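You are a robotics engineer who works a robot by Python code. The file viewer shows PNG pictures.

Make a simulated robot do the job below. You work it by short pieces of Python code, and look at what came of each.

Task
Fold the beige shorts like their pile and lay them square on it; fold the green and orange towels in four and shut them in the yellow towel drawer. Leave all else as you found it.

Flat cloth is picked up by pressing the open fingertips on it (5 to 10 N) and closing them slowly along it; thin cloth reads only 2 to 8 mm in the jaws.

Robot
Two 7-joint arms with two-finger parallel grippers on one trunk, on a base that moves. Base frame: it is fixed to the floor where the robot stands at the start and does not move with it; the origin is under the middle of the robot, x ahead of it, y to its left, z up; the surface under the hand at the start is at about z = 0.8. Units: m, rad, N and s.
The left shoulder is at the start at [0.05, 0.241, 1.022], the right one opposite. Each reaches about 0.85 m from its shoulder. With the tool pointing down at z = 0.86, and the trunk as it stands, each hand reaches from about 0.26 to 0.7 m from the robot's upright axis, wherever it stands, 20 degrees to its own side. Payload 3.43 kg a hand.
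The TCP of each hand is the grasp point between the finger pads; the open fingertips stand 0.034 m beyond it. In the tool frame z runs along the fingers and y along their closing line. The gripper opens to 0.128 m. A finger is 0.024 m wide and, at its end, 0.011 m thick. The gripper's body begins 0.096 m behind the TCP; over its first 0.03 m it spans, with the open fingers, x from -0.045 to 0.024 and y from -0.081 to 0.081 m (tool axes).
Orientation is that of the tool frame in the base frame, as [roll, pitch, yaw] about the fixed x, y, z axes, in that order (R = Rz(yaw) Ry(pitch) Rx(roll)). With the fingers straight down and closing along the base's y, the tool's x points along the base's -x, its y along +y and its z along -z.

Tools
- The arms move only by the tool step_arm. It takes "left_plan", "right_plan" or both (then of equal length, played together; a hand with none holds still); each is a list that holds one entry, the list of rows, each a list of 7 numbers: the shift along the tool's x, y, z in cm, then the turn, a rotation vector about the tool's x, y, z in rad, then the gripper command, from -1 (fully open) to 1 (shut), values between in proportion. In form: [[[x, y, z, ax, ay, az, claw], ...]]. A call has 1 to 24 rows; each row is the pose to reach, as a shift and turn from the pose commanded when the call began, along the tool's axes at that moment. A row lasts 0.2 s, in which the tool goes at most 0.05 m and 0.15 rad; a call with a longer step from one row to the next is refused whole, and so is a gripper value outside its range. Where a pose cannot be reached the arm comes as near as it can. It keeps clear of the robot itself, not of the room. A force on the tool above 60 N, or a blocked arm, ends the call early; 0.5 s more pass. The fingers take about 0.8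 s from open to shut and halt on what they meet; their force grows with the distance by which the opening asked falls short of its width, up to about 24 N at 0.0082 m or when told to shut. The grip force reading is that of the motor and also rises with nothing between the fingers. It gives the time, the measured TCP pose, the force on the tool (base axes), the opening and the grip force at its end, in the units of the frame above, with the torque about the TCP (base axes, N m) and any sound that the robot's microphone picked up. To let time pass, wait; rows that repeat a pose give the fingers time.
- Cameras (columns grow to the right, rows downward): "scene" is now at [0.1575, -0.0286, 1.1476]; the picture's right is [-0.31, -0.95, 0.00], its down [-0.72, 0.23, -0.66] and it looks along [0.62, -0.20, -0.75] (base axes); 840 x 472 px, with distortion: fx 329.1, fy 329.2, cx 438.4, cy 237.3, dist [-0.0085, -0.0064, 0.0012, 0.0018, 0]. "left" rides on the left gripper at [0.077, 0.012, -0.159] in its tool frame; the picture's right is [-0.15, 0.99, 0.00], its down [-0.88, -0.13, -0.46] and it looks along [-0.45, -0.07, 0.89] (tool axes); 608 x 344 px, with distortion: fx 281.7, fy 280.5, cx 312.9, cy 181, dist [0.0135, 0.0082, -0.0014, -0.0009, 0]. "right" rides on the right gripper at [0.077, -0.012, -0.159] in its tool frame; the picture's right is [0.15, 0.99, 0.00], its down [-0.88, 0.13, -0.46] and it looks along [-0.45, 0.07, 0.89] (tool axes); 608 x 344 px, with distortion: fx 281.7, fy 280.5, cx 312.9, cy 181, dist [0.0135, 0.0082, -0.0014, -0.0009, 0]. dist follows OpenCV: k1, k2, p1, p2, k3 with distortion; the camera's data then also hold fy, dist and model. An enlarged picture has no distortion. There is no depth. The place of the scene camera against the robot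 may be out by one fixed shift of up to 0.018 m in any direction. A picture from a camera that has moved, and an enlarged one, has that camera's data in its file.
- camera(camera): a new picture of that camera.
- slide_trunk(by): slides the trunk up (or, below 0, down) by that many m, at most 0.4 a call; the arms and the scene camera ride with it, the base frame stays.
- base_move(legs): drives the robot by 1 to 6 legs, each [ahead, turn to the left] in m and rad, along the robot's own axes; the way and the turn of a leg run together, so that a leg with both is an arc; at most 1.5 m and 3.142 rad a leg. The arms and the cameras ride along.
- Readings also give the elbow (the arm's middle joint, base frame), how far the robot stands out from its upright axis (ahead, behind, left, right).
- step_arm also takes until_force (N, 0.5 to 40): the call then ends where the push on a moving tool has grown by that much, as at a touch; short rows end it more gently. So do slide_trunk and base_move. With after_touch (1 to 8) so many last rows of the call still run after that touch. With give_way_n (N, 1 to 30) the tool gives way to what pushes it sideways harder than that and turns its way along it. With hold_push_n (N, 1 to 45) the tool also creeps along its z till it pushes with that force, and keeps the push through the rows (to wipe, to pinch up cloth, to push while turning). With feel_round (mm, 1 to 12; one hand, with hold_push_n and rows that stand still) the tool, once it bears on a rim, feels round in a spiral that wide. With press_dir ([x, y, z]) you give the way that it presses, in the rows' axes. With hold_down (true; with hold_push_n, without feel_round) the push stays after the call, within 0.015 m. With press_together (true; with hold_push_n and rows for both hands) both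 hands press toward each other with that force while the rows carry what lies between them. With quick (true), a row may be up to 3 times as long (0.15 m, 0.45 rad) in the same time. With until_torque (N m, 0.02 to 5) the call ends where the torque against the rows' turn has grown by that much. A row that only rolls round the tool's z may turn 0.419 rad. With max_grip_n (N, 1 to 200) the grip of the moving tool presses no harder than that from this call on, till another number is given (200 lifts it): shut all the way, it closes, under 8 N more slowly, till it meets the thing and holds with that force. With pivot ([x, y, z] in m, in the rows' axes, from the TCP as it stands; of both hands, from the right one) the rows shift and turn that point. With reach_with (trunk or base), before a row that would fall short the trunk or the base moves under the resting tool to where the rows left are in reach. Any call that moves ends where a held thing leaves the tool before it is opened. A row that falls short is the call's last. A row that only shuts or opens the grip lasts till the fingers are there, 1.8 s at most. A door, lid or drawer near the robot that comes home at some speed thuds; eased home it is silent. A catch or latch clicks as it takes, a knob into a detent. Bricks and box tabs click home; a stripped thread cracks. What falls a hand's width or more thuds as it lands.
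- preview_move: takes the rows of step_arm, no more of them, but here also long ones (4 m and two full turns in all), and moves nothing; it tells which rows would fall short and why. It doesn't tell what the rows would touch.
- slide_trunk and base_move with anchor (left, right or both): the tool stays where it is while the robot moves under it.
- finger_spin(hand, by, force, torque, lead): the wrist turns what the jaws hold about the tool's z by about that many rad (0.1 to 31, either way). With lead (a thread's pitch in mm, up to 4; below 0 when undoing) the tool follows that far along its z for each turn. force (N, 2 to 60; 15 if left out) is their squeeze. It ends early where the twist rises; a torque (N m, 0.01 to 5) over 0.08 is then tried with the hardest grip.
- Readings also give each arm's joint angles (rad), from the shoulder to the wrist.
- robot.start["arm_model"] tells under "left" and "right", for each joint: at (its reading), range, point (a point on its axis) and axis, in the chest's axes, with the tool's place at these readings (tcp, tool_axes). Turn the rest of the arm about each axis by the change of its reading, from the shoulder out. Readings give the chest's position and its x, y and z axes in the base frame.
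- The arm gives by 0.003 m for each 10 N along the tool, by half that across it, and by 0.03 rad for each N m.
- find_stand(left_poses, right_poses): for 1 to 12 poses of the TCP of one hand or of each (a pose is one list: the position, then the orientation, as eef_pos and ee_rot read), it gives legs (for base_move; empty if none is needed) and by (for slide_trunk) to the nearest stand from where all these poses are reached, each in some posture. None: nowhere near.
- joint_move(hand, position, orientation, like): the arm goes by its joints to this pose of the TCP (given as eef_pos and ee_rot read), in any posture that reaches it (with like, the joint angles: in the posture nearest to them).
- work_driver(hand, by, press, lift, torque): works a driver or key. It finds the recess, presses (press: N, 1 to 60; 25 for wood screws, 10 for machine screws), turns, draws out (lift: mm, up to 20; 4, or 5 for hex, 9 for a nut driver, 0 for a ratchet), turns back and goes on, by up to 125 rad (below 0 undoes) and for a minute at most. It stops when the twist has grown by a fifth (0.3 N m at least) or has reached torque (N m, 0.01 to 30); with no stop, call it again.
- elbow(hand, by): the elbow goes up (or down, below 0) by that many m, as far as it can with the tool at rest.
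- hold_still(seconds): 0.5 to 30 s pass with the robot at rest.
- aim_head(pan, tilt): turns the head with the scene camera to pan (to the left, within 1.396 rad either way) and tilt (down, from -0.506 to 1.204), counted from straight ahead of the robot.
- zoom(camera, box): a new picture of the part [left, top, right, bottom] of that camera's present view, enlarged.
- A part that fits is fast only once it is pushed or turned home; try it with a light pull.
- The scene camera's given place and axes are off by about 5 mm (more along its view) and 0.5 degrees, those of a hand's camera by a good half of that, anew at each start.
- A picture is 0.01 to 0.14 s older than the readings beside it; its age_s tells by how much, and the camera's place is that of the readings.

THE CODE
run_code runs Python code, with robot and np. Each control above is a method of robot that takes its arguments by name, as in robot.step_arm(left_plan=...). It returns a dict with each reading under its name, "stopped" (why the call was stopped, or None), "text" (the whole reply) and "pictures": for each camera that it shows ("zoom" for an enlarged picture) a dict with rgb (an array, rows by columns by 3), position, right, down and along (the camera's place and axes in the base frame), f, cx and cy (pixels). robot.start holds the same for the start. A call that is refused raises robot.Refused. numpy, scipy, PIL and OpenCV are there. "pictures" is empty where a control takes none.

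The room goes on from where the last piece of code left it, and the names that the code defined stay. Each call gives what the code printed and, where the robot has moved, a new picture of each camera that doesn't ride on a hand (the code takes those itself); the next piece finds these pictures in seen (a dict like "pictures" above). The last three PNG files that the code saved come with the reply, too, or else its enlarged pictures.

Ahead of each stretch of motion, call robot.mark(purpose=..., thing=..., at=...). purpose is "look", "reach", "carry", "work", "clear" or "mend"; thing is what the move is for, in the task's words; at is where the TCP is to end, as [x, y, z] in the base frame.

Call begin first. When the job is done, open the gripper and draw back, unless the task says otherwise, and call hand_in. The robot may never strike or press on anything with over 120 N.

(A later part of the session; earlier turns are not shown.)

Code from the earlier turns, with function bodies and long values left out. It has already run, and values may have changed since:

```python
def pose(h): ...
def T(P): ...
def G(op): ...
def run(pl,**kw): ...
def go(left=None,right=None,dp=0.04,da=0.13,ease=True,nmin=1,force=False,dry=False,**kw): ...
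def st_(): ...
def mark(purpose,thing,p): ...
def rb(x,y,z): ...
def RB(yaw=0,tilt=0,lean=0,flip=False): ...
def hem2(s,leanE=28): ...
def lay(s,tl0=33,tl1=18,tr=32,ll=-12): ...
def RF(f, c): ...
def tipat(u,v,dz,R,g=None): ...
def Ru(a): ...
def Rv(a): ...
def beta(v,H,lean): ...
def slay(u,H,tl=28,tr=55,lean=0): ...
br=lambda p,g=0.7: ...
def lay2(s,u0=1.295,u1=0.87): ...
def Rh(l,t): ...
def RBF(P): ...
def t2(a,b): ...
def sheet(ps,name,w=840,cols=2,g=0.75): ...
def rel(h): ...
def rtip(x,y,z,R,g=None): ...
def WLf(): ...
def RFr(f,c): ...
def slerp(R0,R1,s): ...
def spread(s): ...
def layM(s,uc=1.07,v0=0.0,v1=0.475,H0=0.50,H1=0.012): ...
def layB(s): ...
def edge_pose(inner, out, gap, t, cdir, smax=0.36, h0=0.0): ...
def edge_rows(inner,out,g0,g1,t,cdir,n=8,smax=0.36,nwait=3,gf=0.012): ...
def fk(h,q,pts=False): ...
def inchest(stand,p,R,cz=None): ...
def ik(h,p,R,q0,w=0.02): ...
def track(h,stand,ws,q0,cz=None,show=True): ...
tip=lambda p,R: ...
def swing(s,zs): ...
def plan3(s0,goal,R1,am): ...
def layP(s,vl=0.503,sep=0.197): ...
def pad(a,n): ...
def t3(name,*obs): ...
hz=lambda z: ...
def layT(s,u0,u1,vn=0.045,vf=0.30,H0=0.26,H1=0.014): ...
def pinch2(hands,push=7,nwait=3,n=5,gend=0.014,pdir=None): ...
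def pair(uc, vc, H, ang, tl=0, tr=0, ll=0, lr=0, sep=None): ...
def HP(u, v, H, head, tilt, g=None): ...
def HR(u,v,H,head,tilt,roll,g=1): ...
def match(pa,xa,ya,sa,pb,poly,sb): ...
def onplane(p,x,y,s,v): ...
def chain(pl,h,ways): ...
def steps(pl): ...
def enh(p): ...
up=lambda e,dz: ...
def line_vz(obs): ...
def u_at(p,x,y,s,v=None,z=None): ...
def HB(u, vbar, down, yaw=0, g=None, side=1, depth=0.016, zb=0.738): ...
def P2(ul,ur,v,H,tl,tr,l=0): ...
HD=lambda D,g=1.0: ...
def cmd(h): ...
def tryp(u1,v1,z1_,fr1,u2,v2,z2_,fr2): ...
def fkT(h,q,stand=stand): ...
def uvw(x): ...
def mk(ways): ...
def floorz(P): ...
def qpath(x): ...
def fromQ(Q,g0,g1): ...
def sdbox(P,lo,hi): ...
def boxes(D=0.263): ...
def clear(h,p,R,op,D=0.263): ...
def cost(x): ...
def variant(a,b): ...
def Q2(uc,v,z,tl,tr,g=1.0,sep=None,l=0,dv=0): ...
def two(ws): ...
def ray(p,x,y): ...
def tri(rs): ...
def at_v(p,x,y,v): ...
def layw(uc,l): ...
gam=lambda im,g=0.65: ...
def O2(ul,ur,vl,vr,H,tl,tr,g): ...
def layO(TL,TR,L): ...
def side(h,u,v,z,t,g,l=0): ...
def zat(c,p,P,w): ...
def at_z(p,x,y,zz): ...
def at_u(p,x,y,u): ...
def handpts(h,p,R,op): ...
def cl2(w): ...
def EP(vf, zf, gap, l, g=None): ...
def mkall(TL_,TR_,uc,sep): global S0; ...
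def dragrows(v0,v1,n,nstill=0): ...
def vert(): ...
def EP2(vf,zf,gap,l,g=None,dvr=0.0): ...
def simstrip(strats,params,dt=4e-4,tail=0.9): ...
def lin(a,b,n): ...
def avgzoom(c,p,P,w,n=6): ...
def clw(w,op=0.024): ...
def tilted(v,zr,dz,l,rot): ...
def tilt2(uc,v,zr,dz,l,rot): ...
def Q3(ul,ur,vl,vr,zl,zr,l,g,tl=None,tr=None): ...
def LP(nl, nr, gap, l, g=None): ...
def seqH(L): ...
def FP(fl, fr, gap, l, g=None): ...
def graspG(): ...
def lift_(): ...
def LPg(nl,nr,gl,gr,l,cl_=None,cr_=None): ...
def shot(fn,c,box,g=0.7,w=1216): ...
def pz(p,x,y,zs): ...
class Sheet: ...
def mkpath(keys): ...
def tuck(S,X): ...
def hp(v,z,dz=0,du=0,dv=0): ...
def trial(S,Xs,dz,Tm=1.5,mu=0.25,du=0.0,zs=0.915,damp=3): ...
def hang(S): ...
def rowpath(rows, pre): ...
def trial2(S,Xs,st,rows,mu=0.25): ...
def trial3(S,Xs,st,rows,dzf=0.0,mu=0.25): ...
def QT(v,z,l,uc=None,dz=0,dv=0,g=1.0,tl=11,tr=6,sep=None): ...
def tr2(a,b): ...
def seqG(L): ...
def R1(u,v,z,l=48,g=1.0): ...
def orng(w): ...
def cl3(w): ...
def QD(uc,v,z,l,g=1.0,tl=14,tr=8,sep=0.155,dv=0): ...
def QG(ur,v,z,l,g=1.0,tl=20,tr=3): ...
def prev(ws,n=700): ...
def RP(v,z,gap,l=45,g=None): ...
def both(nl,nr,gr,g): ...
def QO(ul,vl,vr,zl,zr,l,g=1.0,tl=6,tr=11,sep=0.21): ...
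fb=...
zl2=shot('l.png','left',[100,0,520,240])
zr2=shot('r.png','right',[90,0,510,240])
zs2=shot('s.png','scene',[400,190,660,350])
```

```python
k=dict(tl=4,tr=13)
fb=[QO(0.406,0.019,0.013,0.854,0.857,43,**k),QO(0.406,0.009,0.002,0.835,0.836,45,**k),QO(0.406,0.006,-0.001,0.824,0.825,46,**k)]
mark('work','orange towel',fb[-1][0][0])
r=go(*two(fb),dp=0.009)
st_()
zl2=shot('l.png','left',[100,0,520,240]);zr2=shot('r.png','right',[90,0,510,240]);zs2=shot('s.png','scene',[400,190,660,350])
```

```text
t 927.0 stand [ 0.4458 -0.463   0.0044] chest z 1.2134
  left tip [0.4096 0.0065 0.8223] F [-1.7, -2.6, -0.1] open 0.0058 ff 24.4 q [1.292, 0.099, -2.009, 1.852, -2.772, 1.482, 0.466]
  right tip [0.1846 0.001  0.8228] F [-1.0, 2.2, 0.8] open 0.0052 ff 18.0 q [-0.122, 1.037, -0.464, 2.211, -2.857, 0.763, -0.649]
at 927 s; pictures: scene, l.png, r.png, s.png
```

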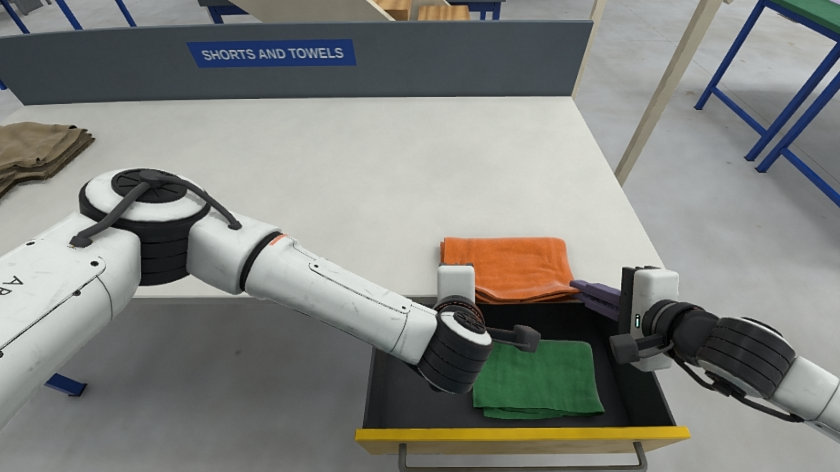

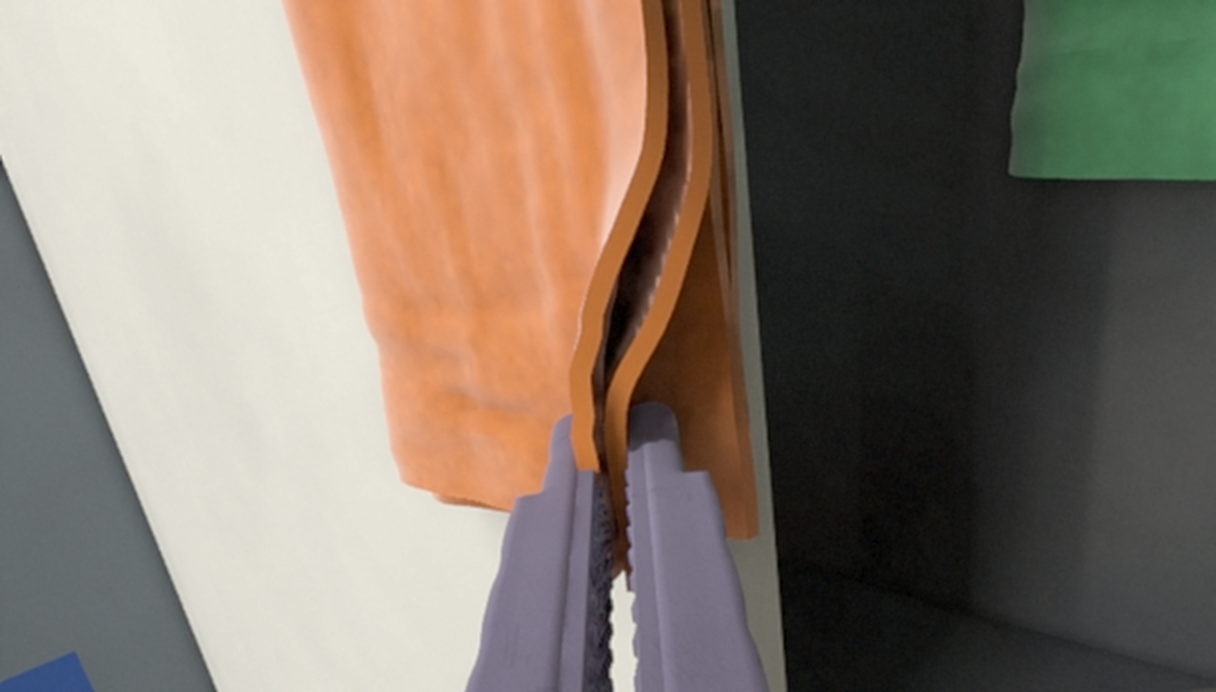

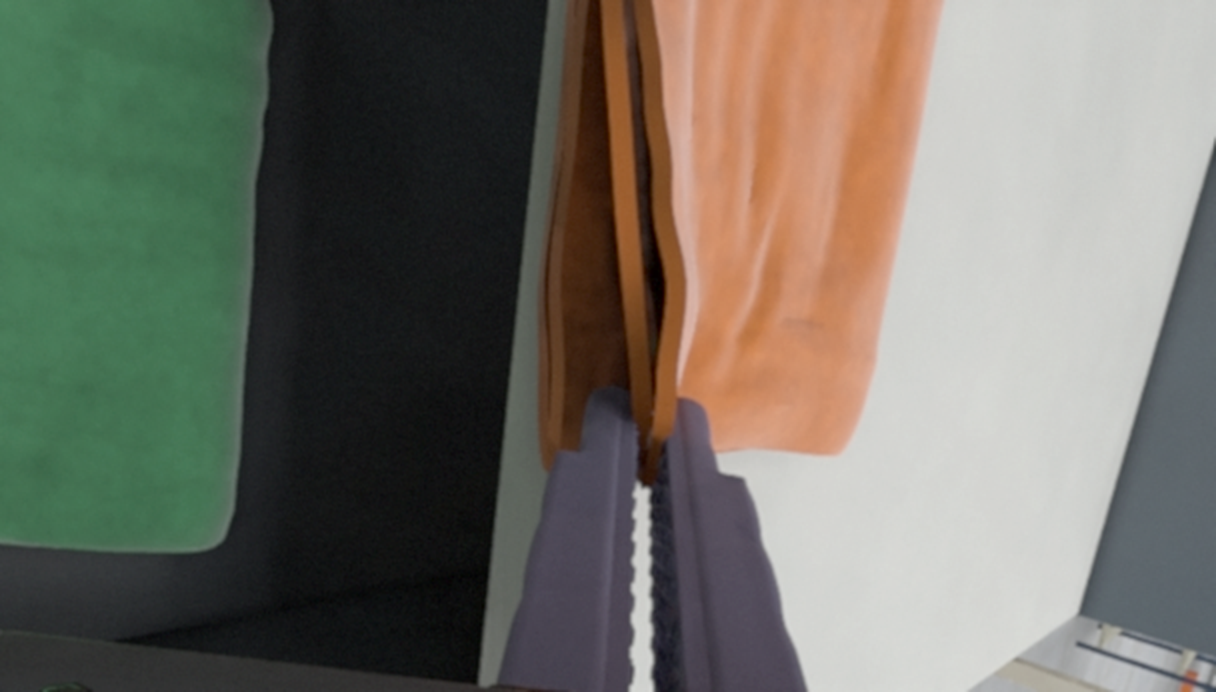

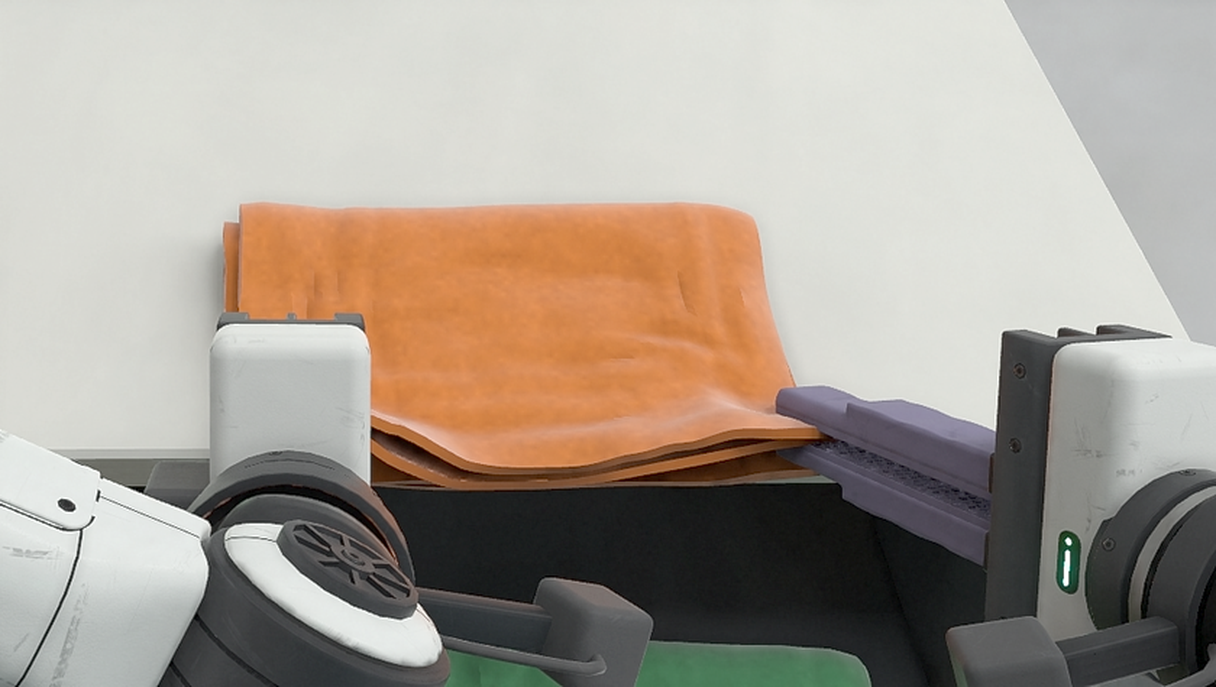

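```python
print('L hem',[pz(zl2,*q,(0.80,)) for q in ((720,0),(738,300),(756,535))],'R hem',[pz(zr2,*q,(0.80,)) for q in ((567,0),(540,300),(543,460))])
UL,UR=0.406,0.196;TL,TR=4,14
ws=[LP((0.004,0.823),(-0.003,0.824),0.008,45,G(0.03)),LP((-0.001,0.822),(-0.007,0.823),0.02,45,G(0.045)),LP((-0.018,0.818),(-0.022,0.82),0.04,44,G(0.06))]
UL,UR=0.404,0.202
ws+=[LP((-0.042,0.812),(-0.04,0.812),0.065,44,G(0.07))]
mark('reach','orange towel',ws[-1][0][0])
go(*two(ws),dp=0.009,ease=False,dry=True)
r=go(*two(ws),dp=0.009,ease=False)
st_()
zl2=shot('l.png','left',[100,0,520,240]);zr2=shot('r.png','right',[90,0,510,240]);zs2=shot('s.png','scene',[400,190,660,350])
```

```text
L hem [[array([ 0.314, -0.02 ,  0.8  ])], [array([ 0.374, -0.019,  0.8  ])], [array([ 0.435, -0.018,  0.8  ])]] R hem [[array([ 0.29 , -0.019,  0.8  ])], [array([ 0.225, -0.017,  0.8  ])], [array([ 0.184, -0.01 ,  0.8  ])]]
5 rows: every row is in reach
t 928.3 stand [ 0.4458 -0.463   0.0044] chest z 1.2134
  left tip [ 0.4083 -0.0174  0.8325] F [-0.5, -2.9, 0.3] open 0.0697 ff 0.0 q [1.297, 0.096, -1.986, 1.925, -2.735, 1.545, 0.476]
  right tip [ 0.1911 -0.0147  0.8322] F [-2.4, 2.0, 1.1] open 0.0698 ff 0.0 q [-0.138, 1.08, -0.452, 2.274, -2.817, 0.801, -0.63]
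at 928 s; pictures: scene, l.png, r.png, s.png
```

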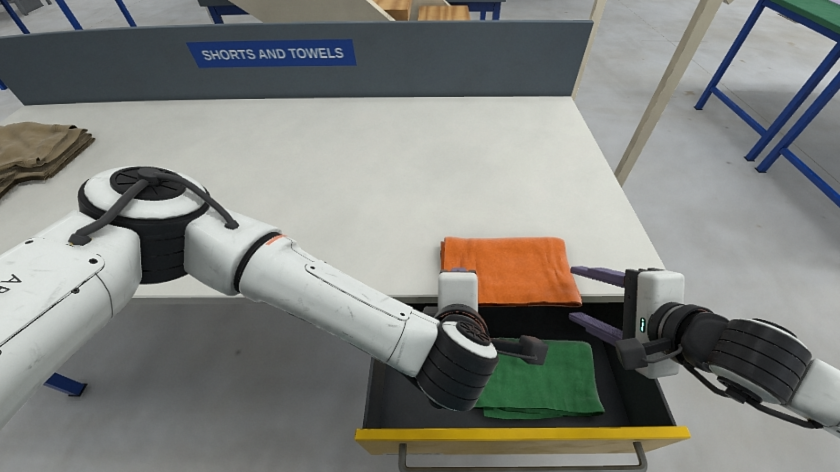

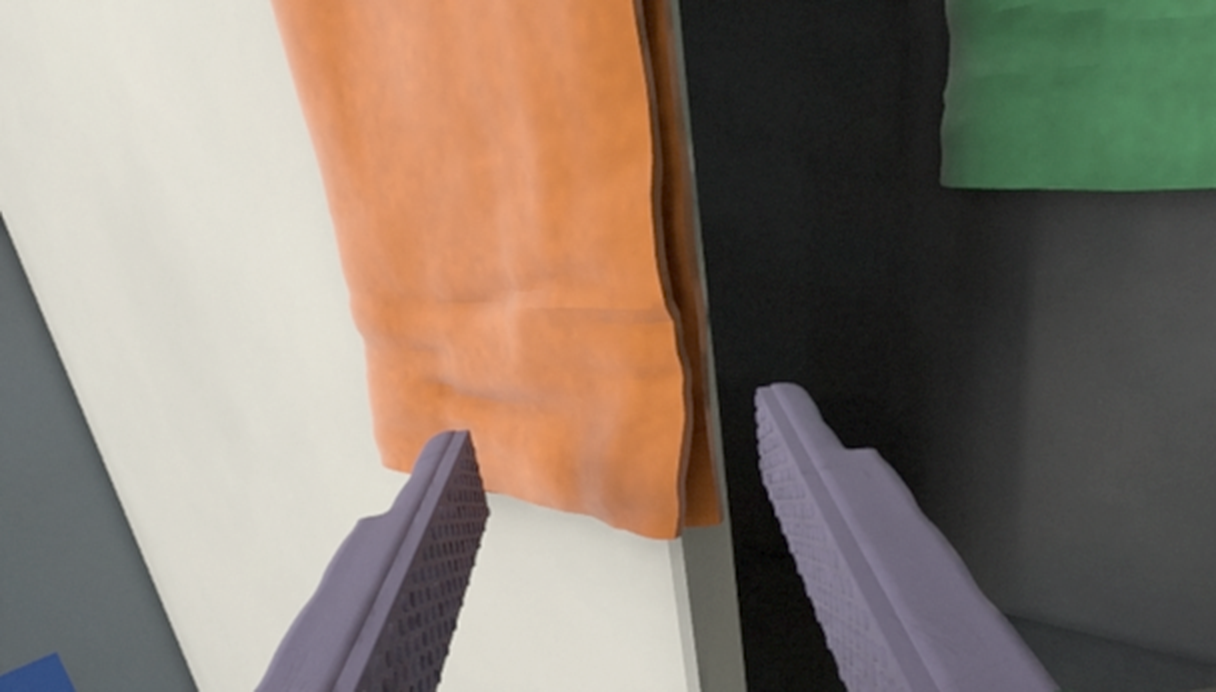

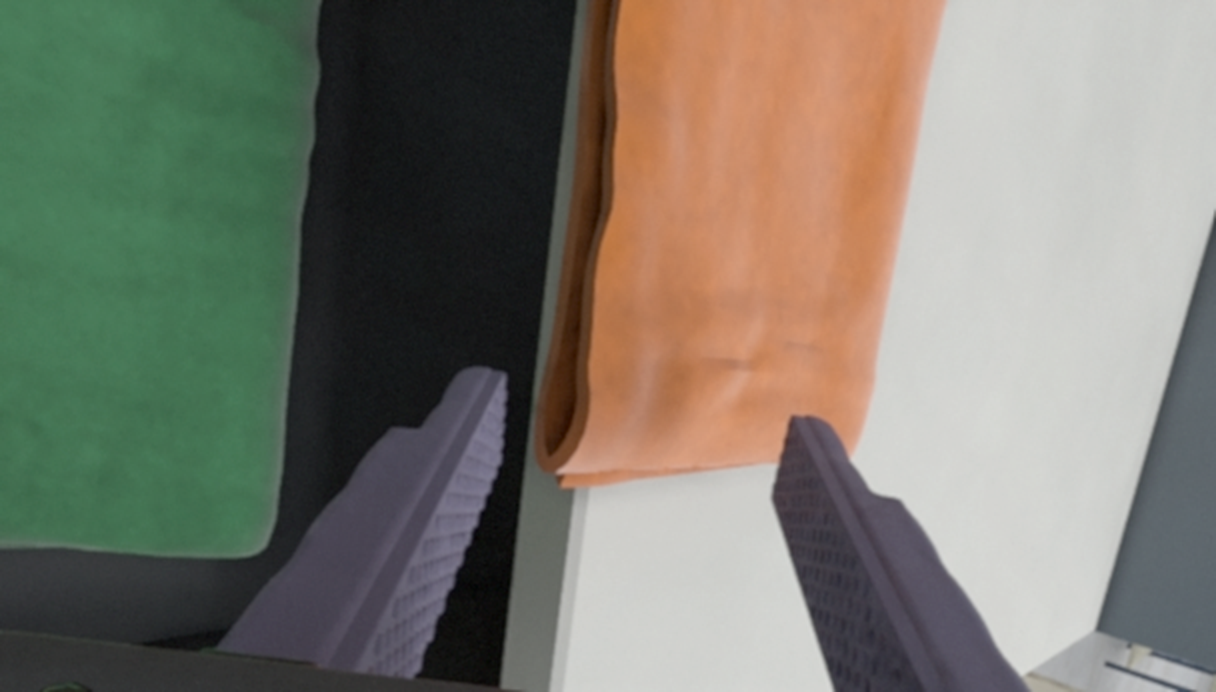

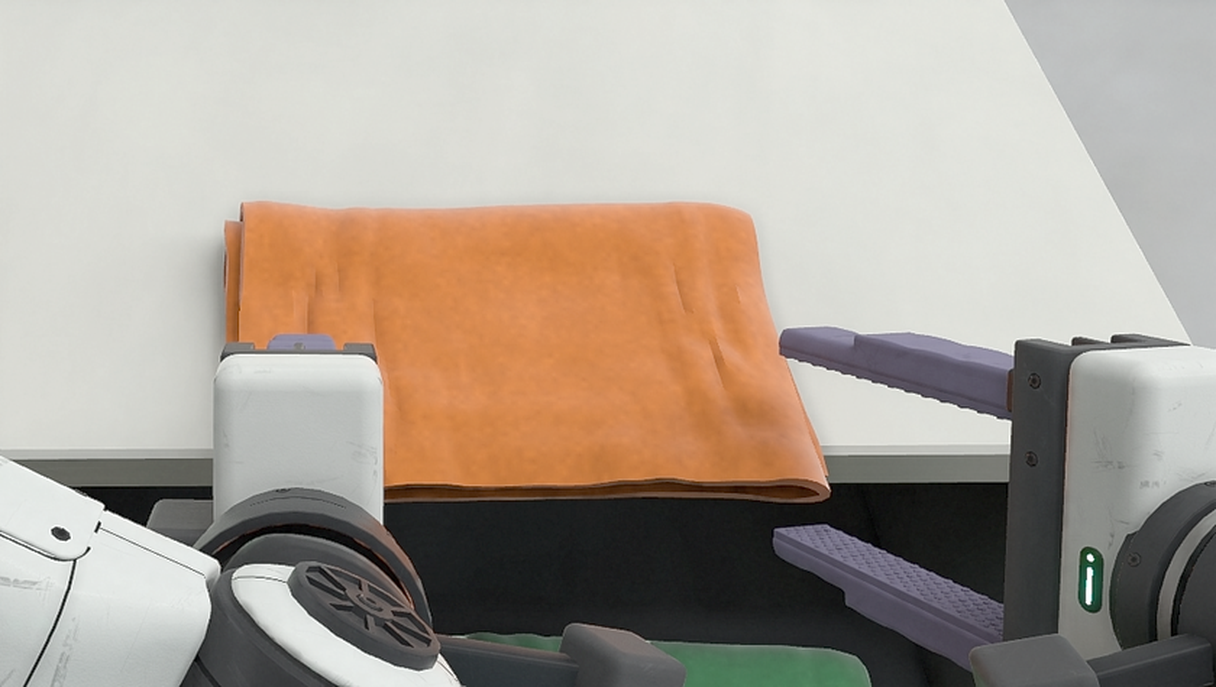

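```python
print('top',[pz(zs2,*q,(0.805,)) for q in ((400,500),(600,498),(800,502))])
L_=44
UL,UR=0.401,0.218;a=LP((-0.044,0.79),(-0.043,0.79),0.08,L_)
UL,UR=0.398,0.231
ws=[a,LP((-0.03,0.77),(-0.03,0.769),0.09,L_),LP((-0.005,0.772),(-0.0055,0.771),0.09,L_),LP((-0.004,0.79),(-0.005,0.79),0.078,L_,G(0.07)),LP((0.0,0.806),(-0.001,0.806),0.055,L_,G(0.045))]
print([cl2(w) for w in ws])
mark('reach','orange towel',ws[-1][0][0])
go(*two(ws),dp=0.012,dry=True)
r=go(*two(ws),dp=0.012)
st_()
zl2=shot('l.png','left',[200,60,440,240],g=0.6);zr2=shot('r.png','right',[190,60,430,240],g=0.6);zs2=shot('s.png','scene',[400,190,660,350])
```

```text
top [[array([ 0.369, -0.025,  0.805])], [array([ 0.286, -0.025,  0.805])], [array([ 0.204, -0.027,  0.805])]]
[{'panel': 0.096, 'table': 0.041, 'wr': 0.101, 'floor': 0.16}, {'panel': 0.094, 'table': 0.028, 'wr': 0.096, 'floor': 0.139}, {'panel': 0.113, 'table': 0.003, 'wr': 0.098, 'floor': 0.141}, {'panel': 0.121, 'table': -0.0, 'wr': 0.109, 'floor': 0.163}, {'panel': 0.124, 'table': 0.003, 'wr': 0.115, 'floor': 0.179}]
9 rows: every row is in reach
t 930.7 stand [ 0.4458 -0.4628  0.0044] chest z 1.214
  left tip [0.4018 0.0211 0.8235] F [-2.5, -2.0, 0.5] open 0.0446 ff 0.2 q [1.304, 0.091, -1.972, 1.789, -2.71, 1.429, 0.412]
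  right tip [0.2199 0.021  0.8228] F [-1.6, 2.8, 0.9] open 0.0448 ff 0.3 q [-0.01, 0.838, -0.473, 2.168, -2.787, 0.927, -0.822]
at 931 s; pictures: scene, l.png, r.png, s.png
```

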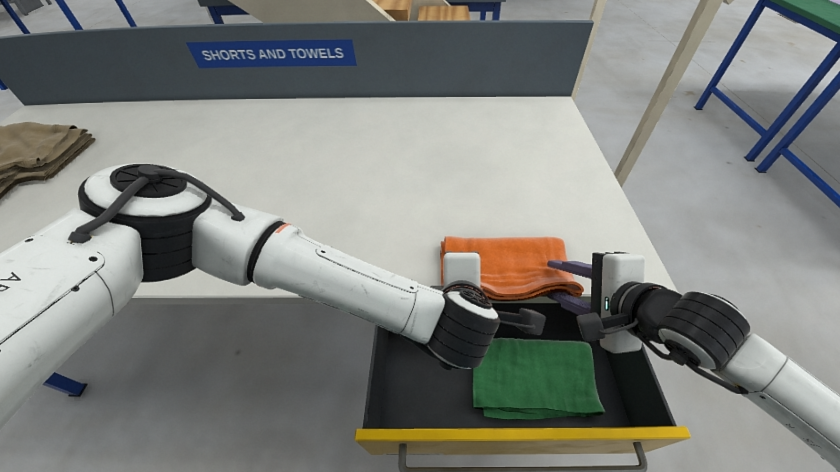

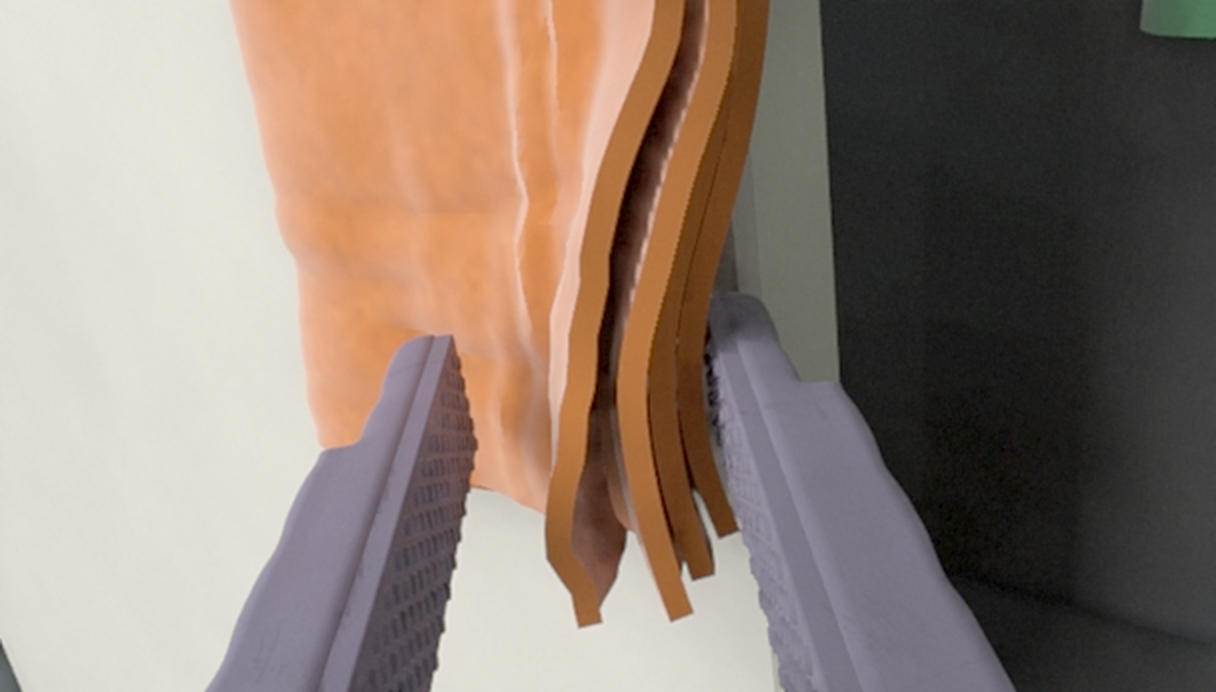

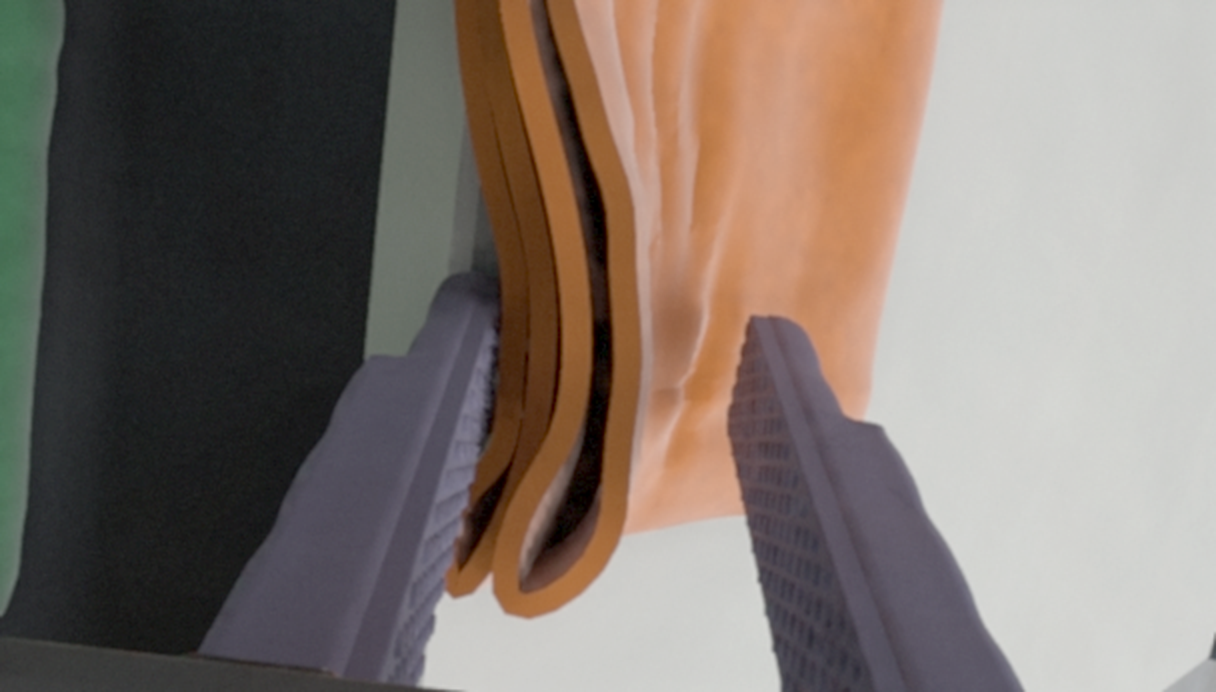

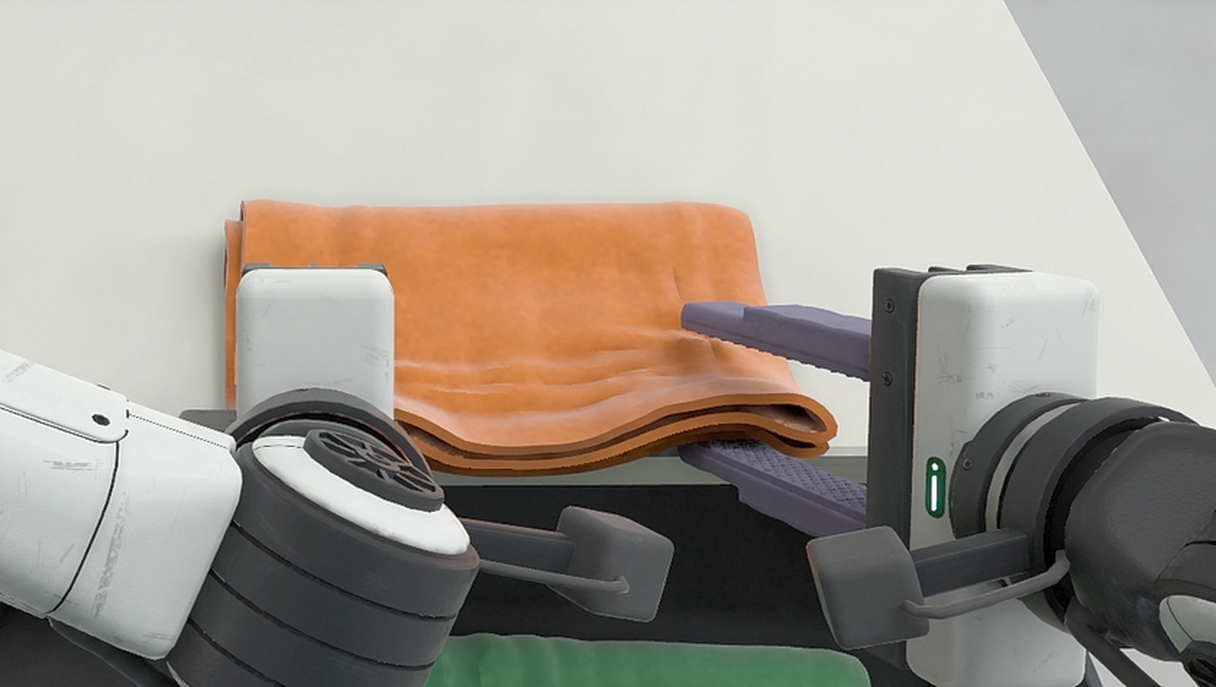

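```python
ws=[LP((0.001,0.808),(0.0,0.808),0.045,L_,G(0.025)),LP((0.002,0.810),(0.001,0.810),0.035,L_,G(0.008)),LP((0.002,0.812),(0.001,0.812),0.021,L_,1.0),LP((0.002,0.813),(0.001,0.813),0.011,L_,1.0)]
pl={'left':[w[0] for w in ws]+[ws[-1][0]]*2,'right':[w[1] for w in ws]+[ws[-1][1]]*2}
r=run(pl)
st_()
zl2=shot('l.png','left',[200,60,440,240],g=0.6);zr2=shot('r.png','right',[190,60,430,240],g=0.6);zs2=shot('s.png','scene',[400,190,660,350])
print('fold',[pz(zs2,*q,(0.822,)) for q in ((245,205),(500,207),(735,208))])
```

```text
t 932.2 stand [ 0.4458 -0.4629  0.0044] chest z 1.2139
  left tip [0.4023 0.0074 0.815 ] F [-1.6, -2.6, 1.0] open 0.0104 ff 24.0 q [1.279, 0.082, -1.993, 1.808, -2.742, 1.456, 0.443]
  right tip [0.2199 0.0071 0.8146] F [-0.6, 2.2, 1.6] open 0.0104 ff 23.7 q [-0.073, 0.845, -0.463, 2.187, -2.833, 0.895, -0.801]
fold [[array([0.431, 0.121, 0.822])], [array([0.31 , 0.119, 0.822])], [array([0.2  , 0.118, 0.822])]]
at 932 s; pictures: scene, l.png, r.png, s.png
```

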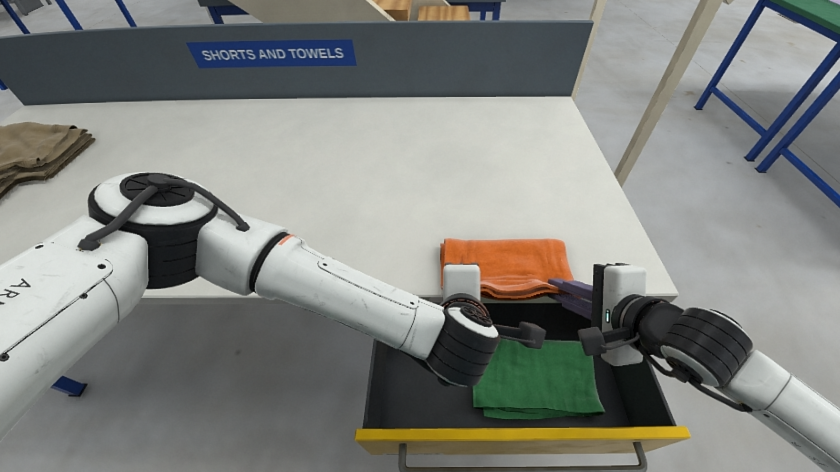

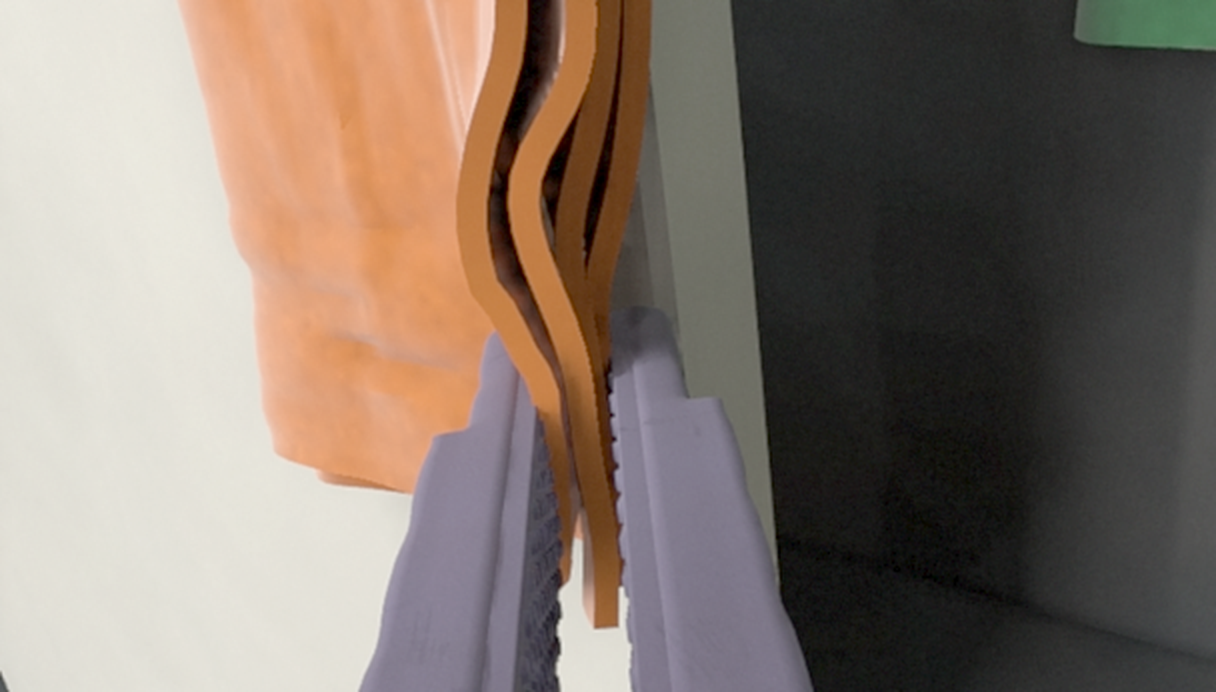

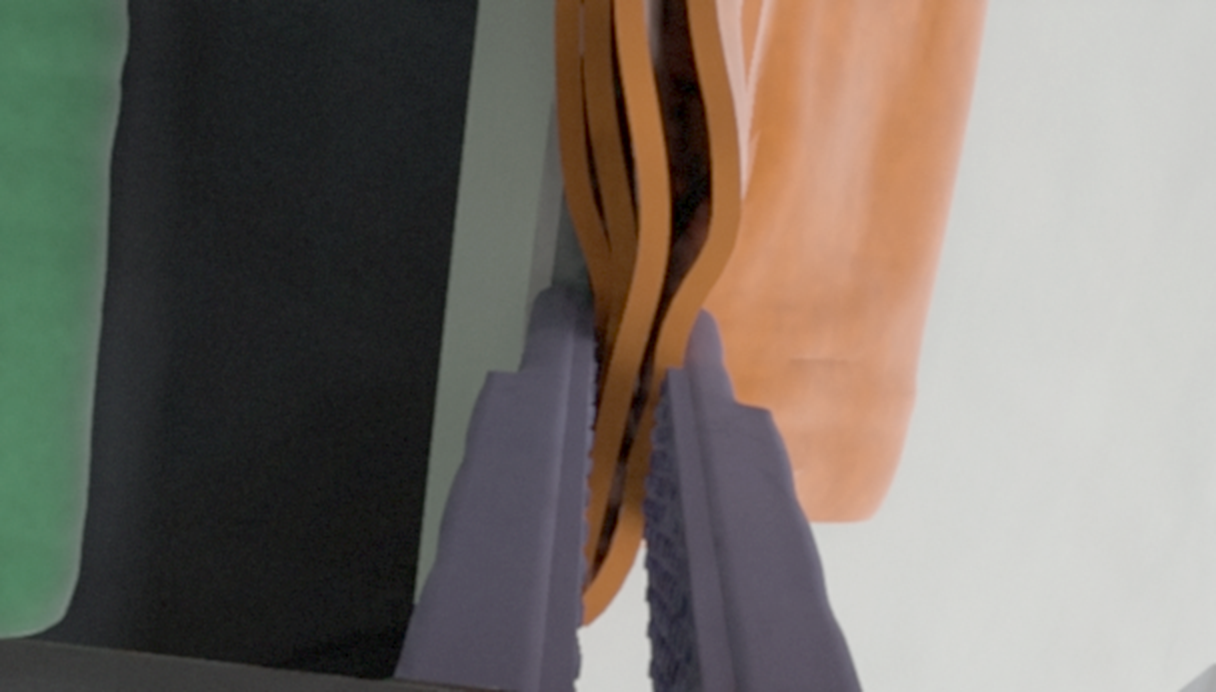

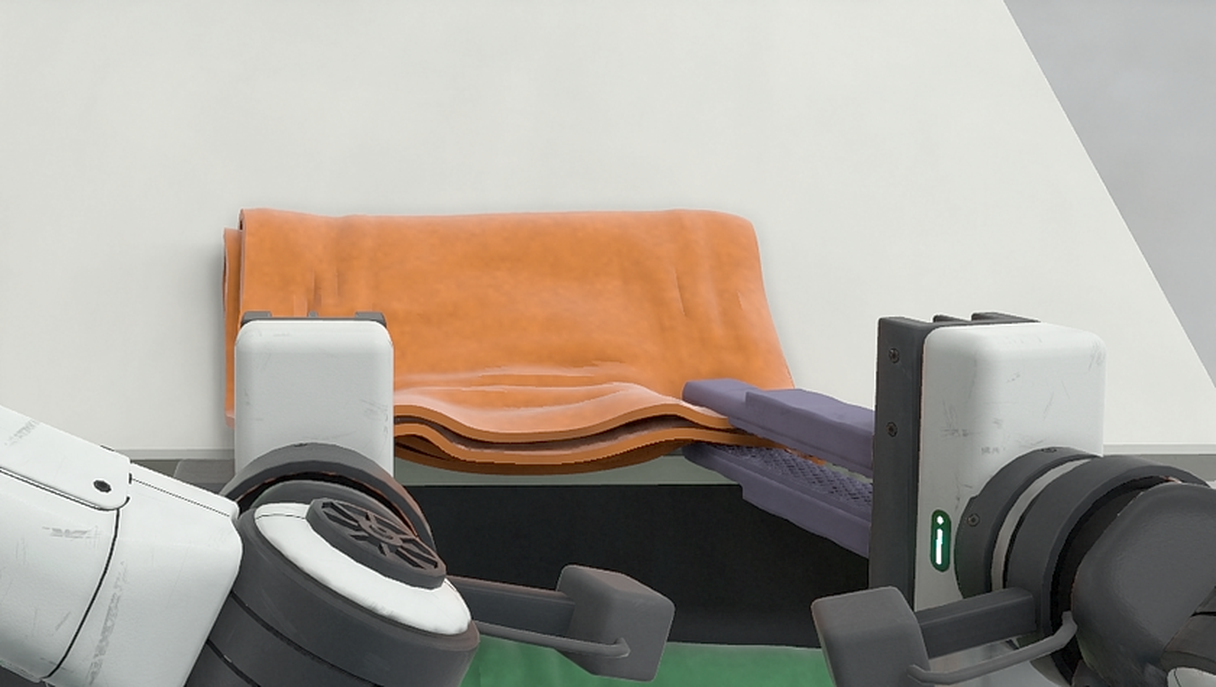

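```python
def QS(ur,v,z,l,g=1.0,dv=0.007,tl=5,tr=13): return Q3(ur+0.167,ur,v+dv/2,v-dv/2,z,z,l,g,tl,tr)
ur=0.167
carry=[QS(0.231,0.005,0.85,37,dv=0,tl=4,tr=14),QS(0.222,-0.035,0.895,25,dv=0),QS(0.20,-0.075,0.885,20),QS(0.178,-0.072,0.825,23),QS(ur,-0.052,0.772,27)]
layo=[QS(ur,-0.05,0.753,27),QS(ur,-0.08,0.727,23),QS(ur,-0.102,0.698,16),QS(ur,-0.118,0.674,8)]
print([cl2(w) for w in carry[-2:]+layo]);print(prev(carry+layo))
mark('carry','orange towel',layo[-1][0][0])
r=go(*two(carry),dp=0.025,da=0.1)
st_()
zl2=shot('l.png','left',[100,0,520,240]);zr2=shot('r.png','right',[90,0,510,240]);zs2=shot('s.png','scene',[400,220,720,450])
```

```text
[{'panel': 0.136, 'table': 0.065, 'wr': 0.1, 'floor': 0.198}, {'panel': 0.079, 'table': 0.038, 'wr': 0.069, 'floor': 0.145}, {'panel': 0.062, 'table': 0.038, 'wr': 0.06, 'floor': 0.126}, {'panel': 0.038, 'table': 0.075, 'wr': 0.043, 'floor': 0.1}, {'panel': 0.023, 'table': 0.069, 'wr': 0.029, 'floor': 0.072}, {'panel': 0.014, 'table': 0.053, 'wr': 0.022, 'floor': 0.05}]
every row is in reach
t 934.8 stand [ 0.4458 -0.463   0.0044] chest z 1.2143
  left tip [ 0.3402 -0.0478  0.7693] F [-1.1, -3.0, 0.0] open 0.0104 ff 23.9 q [1.21, -0.073, -1.904, 1.593, -2.438, 1.333, 0.311]
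  right tip [ 0.1557 -0.0541  0.7686] F [-0.2, 1.6, 1.0] open 0.0103 ff 23.8 q [-0.166, 1.03, -0.34, 2.133, -2.407, 0.958, -0.937]
at 936 s; pictures: scene, l.png, r.png, s.png
```

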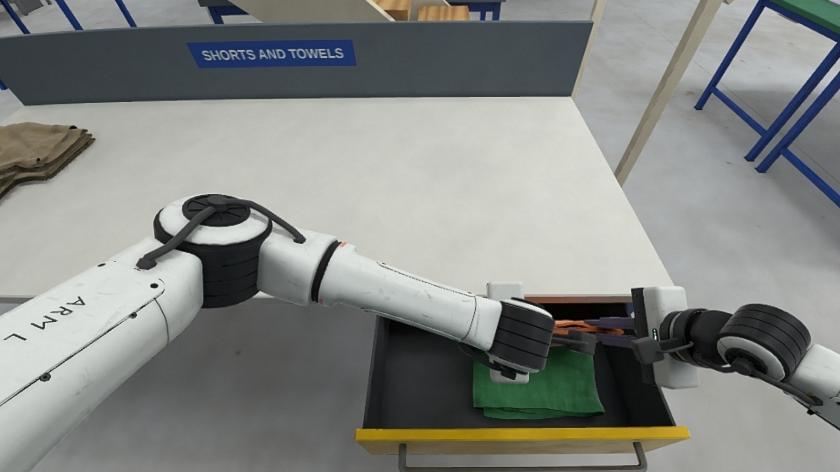

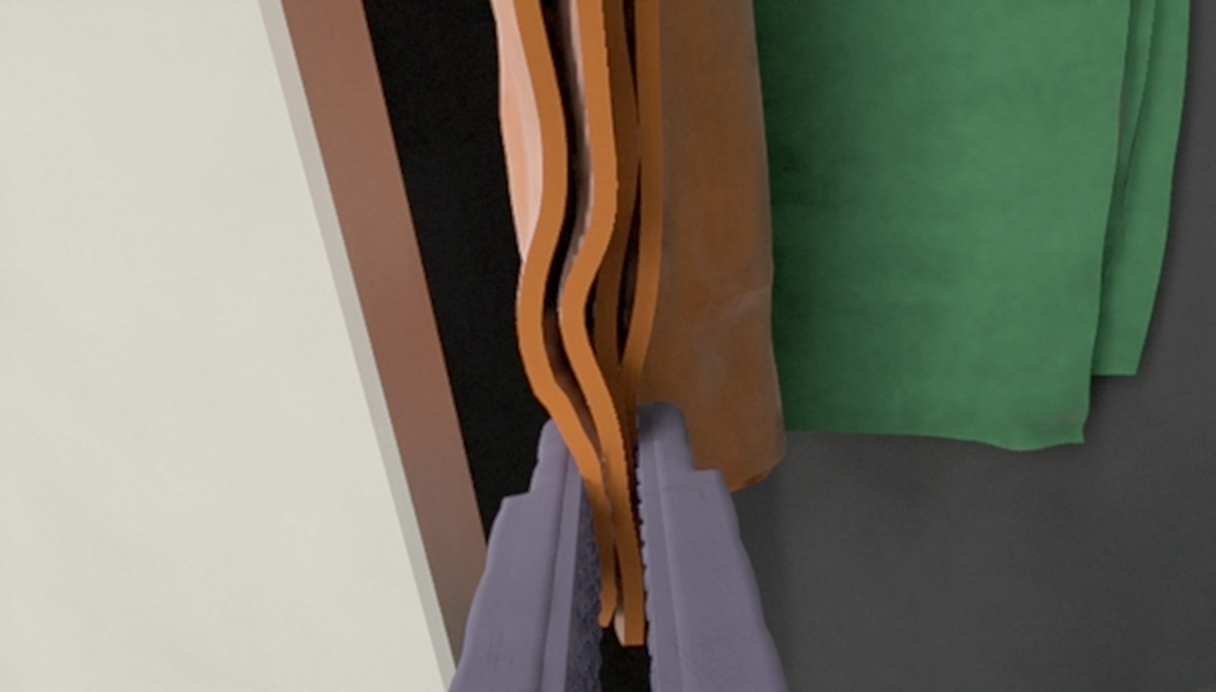

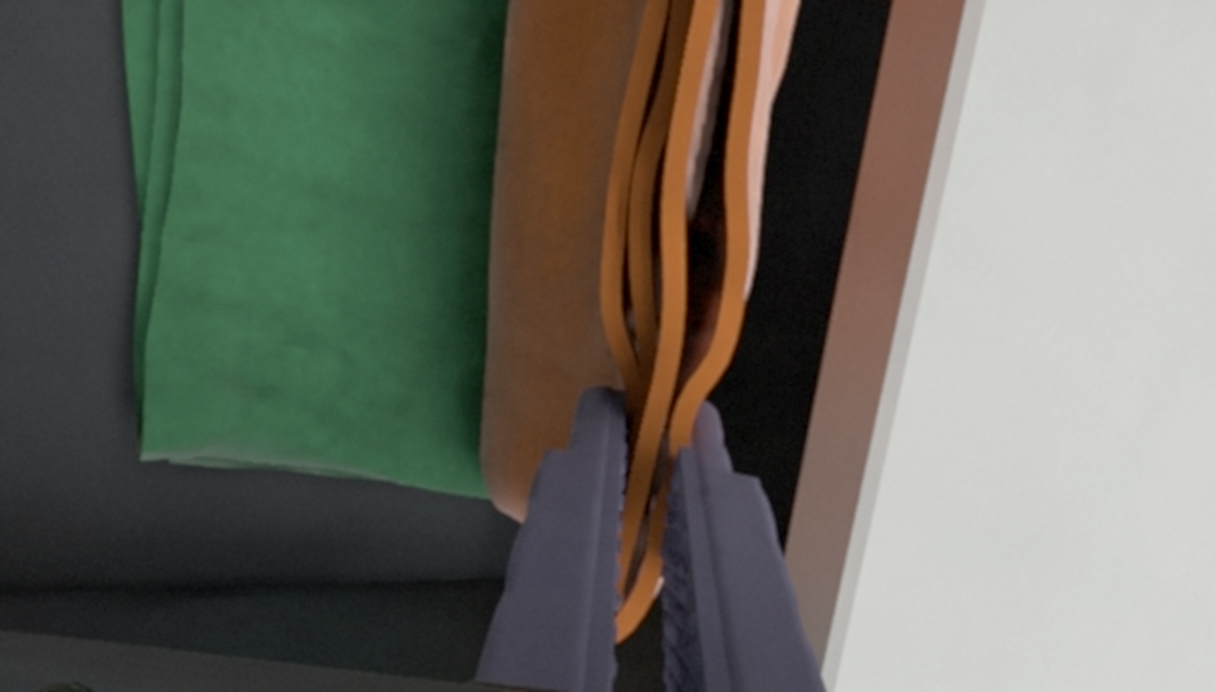

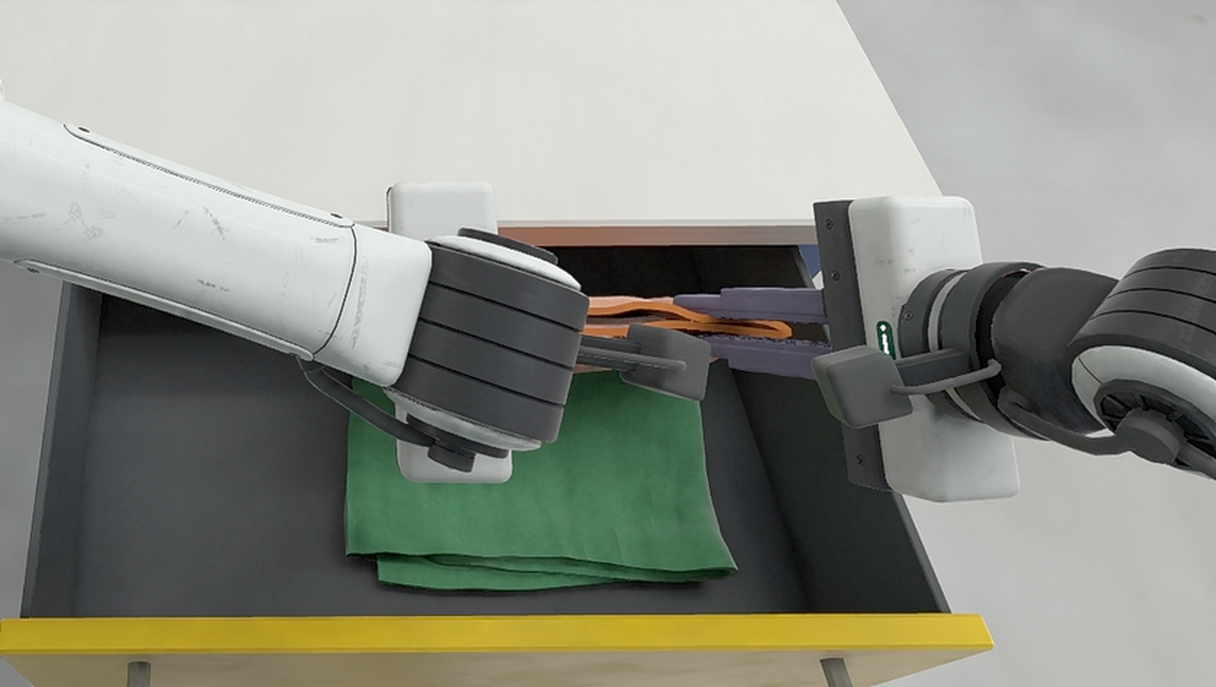

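```python
print('tips',T(tip(*pose('left'))),T(tip(*pose('right'))))
print('L',[pz(zl2,*q,(0.655,0.67)) for q in ((753,0),(772,260),(785,450),(735,490))])
print('R',[pz(zr2,*q,(0.655,0.67)) for q in ((508,0),(490,250),(482,470),(520,520))])
print('S',[pz(zs2,*q,(0.655,0.67)) for q in ((580,373),(620,369))])
```

```text
tips [ 0.3342 -0.048   0.7697] [ 0.1674 -0.0554  0.7711]
L [[array([ 0.227, -0.056,  0.655]), array([ 0.229, -0.061,  0.67 ])], [array([ 0.306, -0.056,  0.655]), array([ 0.304, -0.061,  0.67 ])], [array([ 0.376, -0.055,  0.655]), array([ 0.37, -0.06,  0.67])], [array([ 0.393, -0.034,  0.655]), array([ 0.387, -0.04 ,  0.67 ])]]
R [[array([ 0.29 , -0.061,  0.655]), array([ 0.285, -0.066,  0.67 ])], [array([ 0.211, -0.06 ,  0.655]), array([ 0.21 , -0.065,  0.67 ])], [array([ 0.131, -0.055,  0.655]), array([ 0.134, -0.06 ,  0.67 ])], [array([ 0.111, -0.037,  0.655]), array([ 0.115, -0.043,  0.67 ])]]
S [[array([ 0.208, -0.037,  0.655]), array([ 0.213, -0.043,  0.67 ])], [array([ 0.179, -0.034,  0.655]), array([ 0.185, -0.04 ,  0.67 ])]]
at 936 s; pictures: none, as the robot has not moved
```

```python
k=dict(dv=0.014)
layo=[QS(ur,-0.036,0.768,31,**k),QS(ur,-0.039,0.754,30,**k),QS(ur,-0.07,0.733,25,**k),QS(ur,-0.099,0.704,17,**k),QS(ur,-0.119,0.676,8,**k)]
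print([cl2(w) for w in layo])
go(*two(layo),dp=0.015,dry=True)
r=go(*two(layo),dp=0.015)
st_()
zl2=shot('l.png','left',[100,0,520,240]);zr2=shot('r.png','right',[90,0,510,240]);zs2=shot('s.png','scene',[400,220,720,450])
```

```text
[{'panel': 0.071, 'table': 0.019, 'wr': 0.065, 'floor': 0.14}, {'panel': 0.06, 'table': 0.024, 'wr': 0.054, 'floor': 0.126}, {'panel': 0.04, 'table': 0.061, 'wr': 0.044, 'floor': 0.106}, {'panel': 0.027, 'table': 0.071, 'wr': 0.033, 'floor': 0.078}, {'panel': 0.016, 'table': 0.051, 'wr': 0.024, 'floor': 0.052}]
9 rows: every row is in reach
t 940.7 stand [ 0.4458 -0.463   0.0044] chest z 1.2143
  left tip [ 0.3406 -0.1112  0.6739] F [0.1, -2.3, 0.3] open 0.0103 ff 23.8 q [1.035, -0.089, -1.901, 1.353, -2.222, 1.148, 0.103]
  right tip [ 0.1557 -0.1251  0.6731] F [0.8, 0.9, 0.5] open 0.0103 ff 24.8 q [-0.075, 0.93, -0.51, 1.908, -2.271, 1.098, -1.038]
at 941 s; pictures: scene, l.png, r.png, s.png
```

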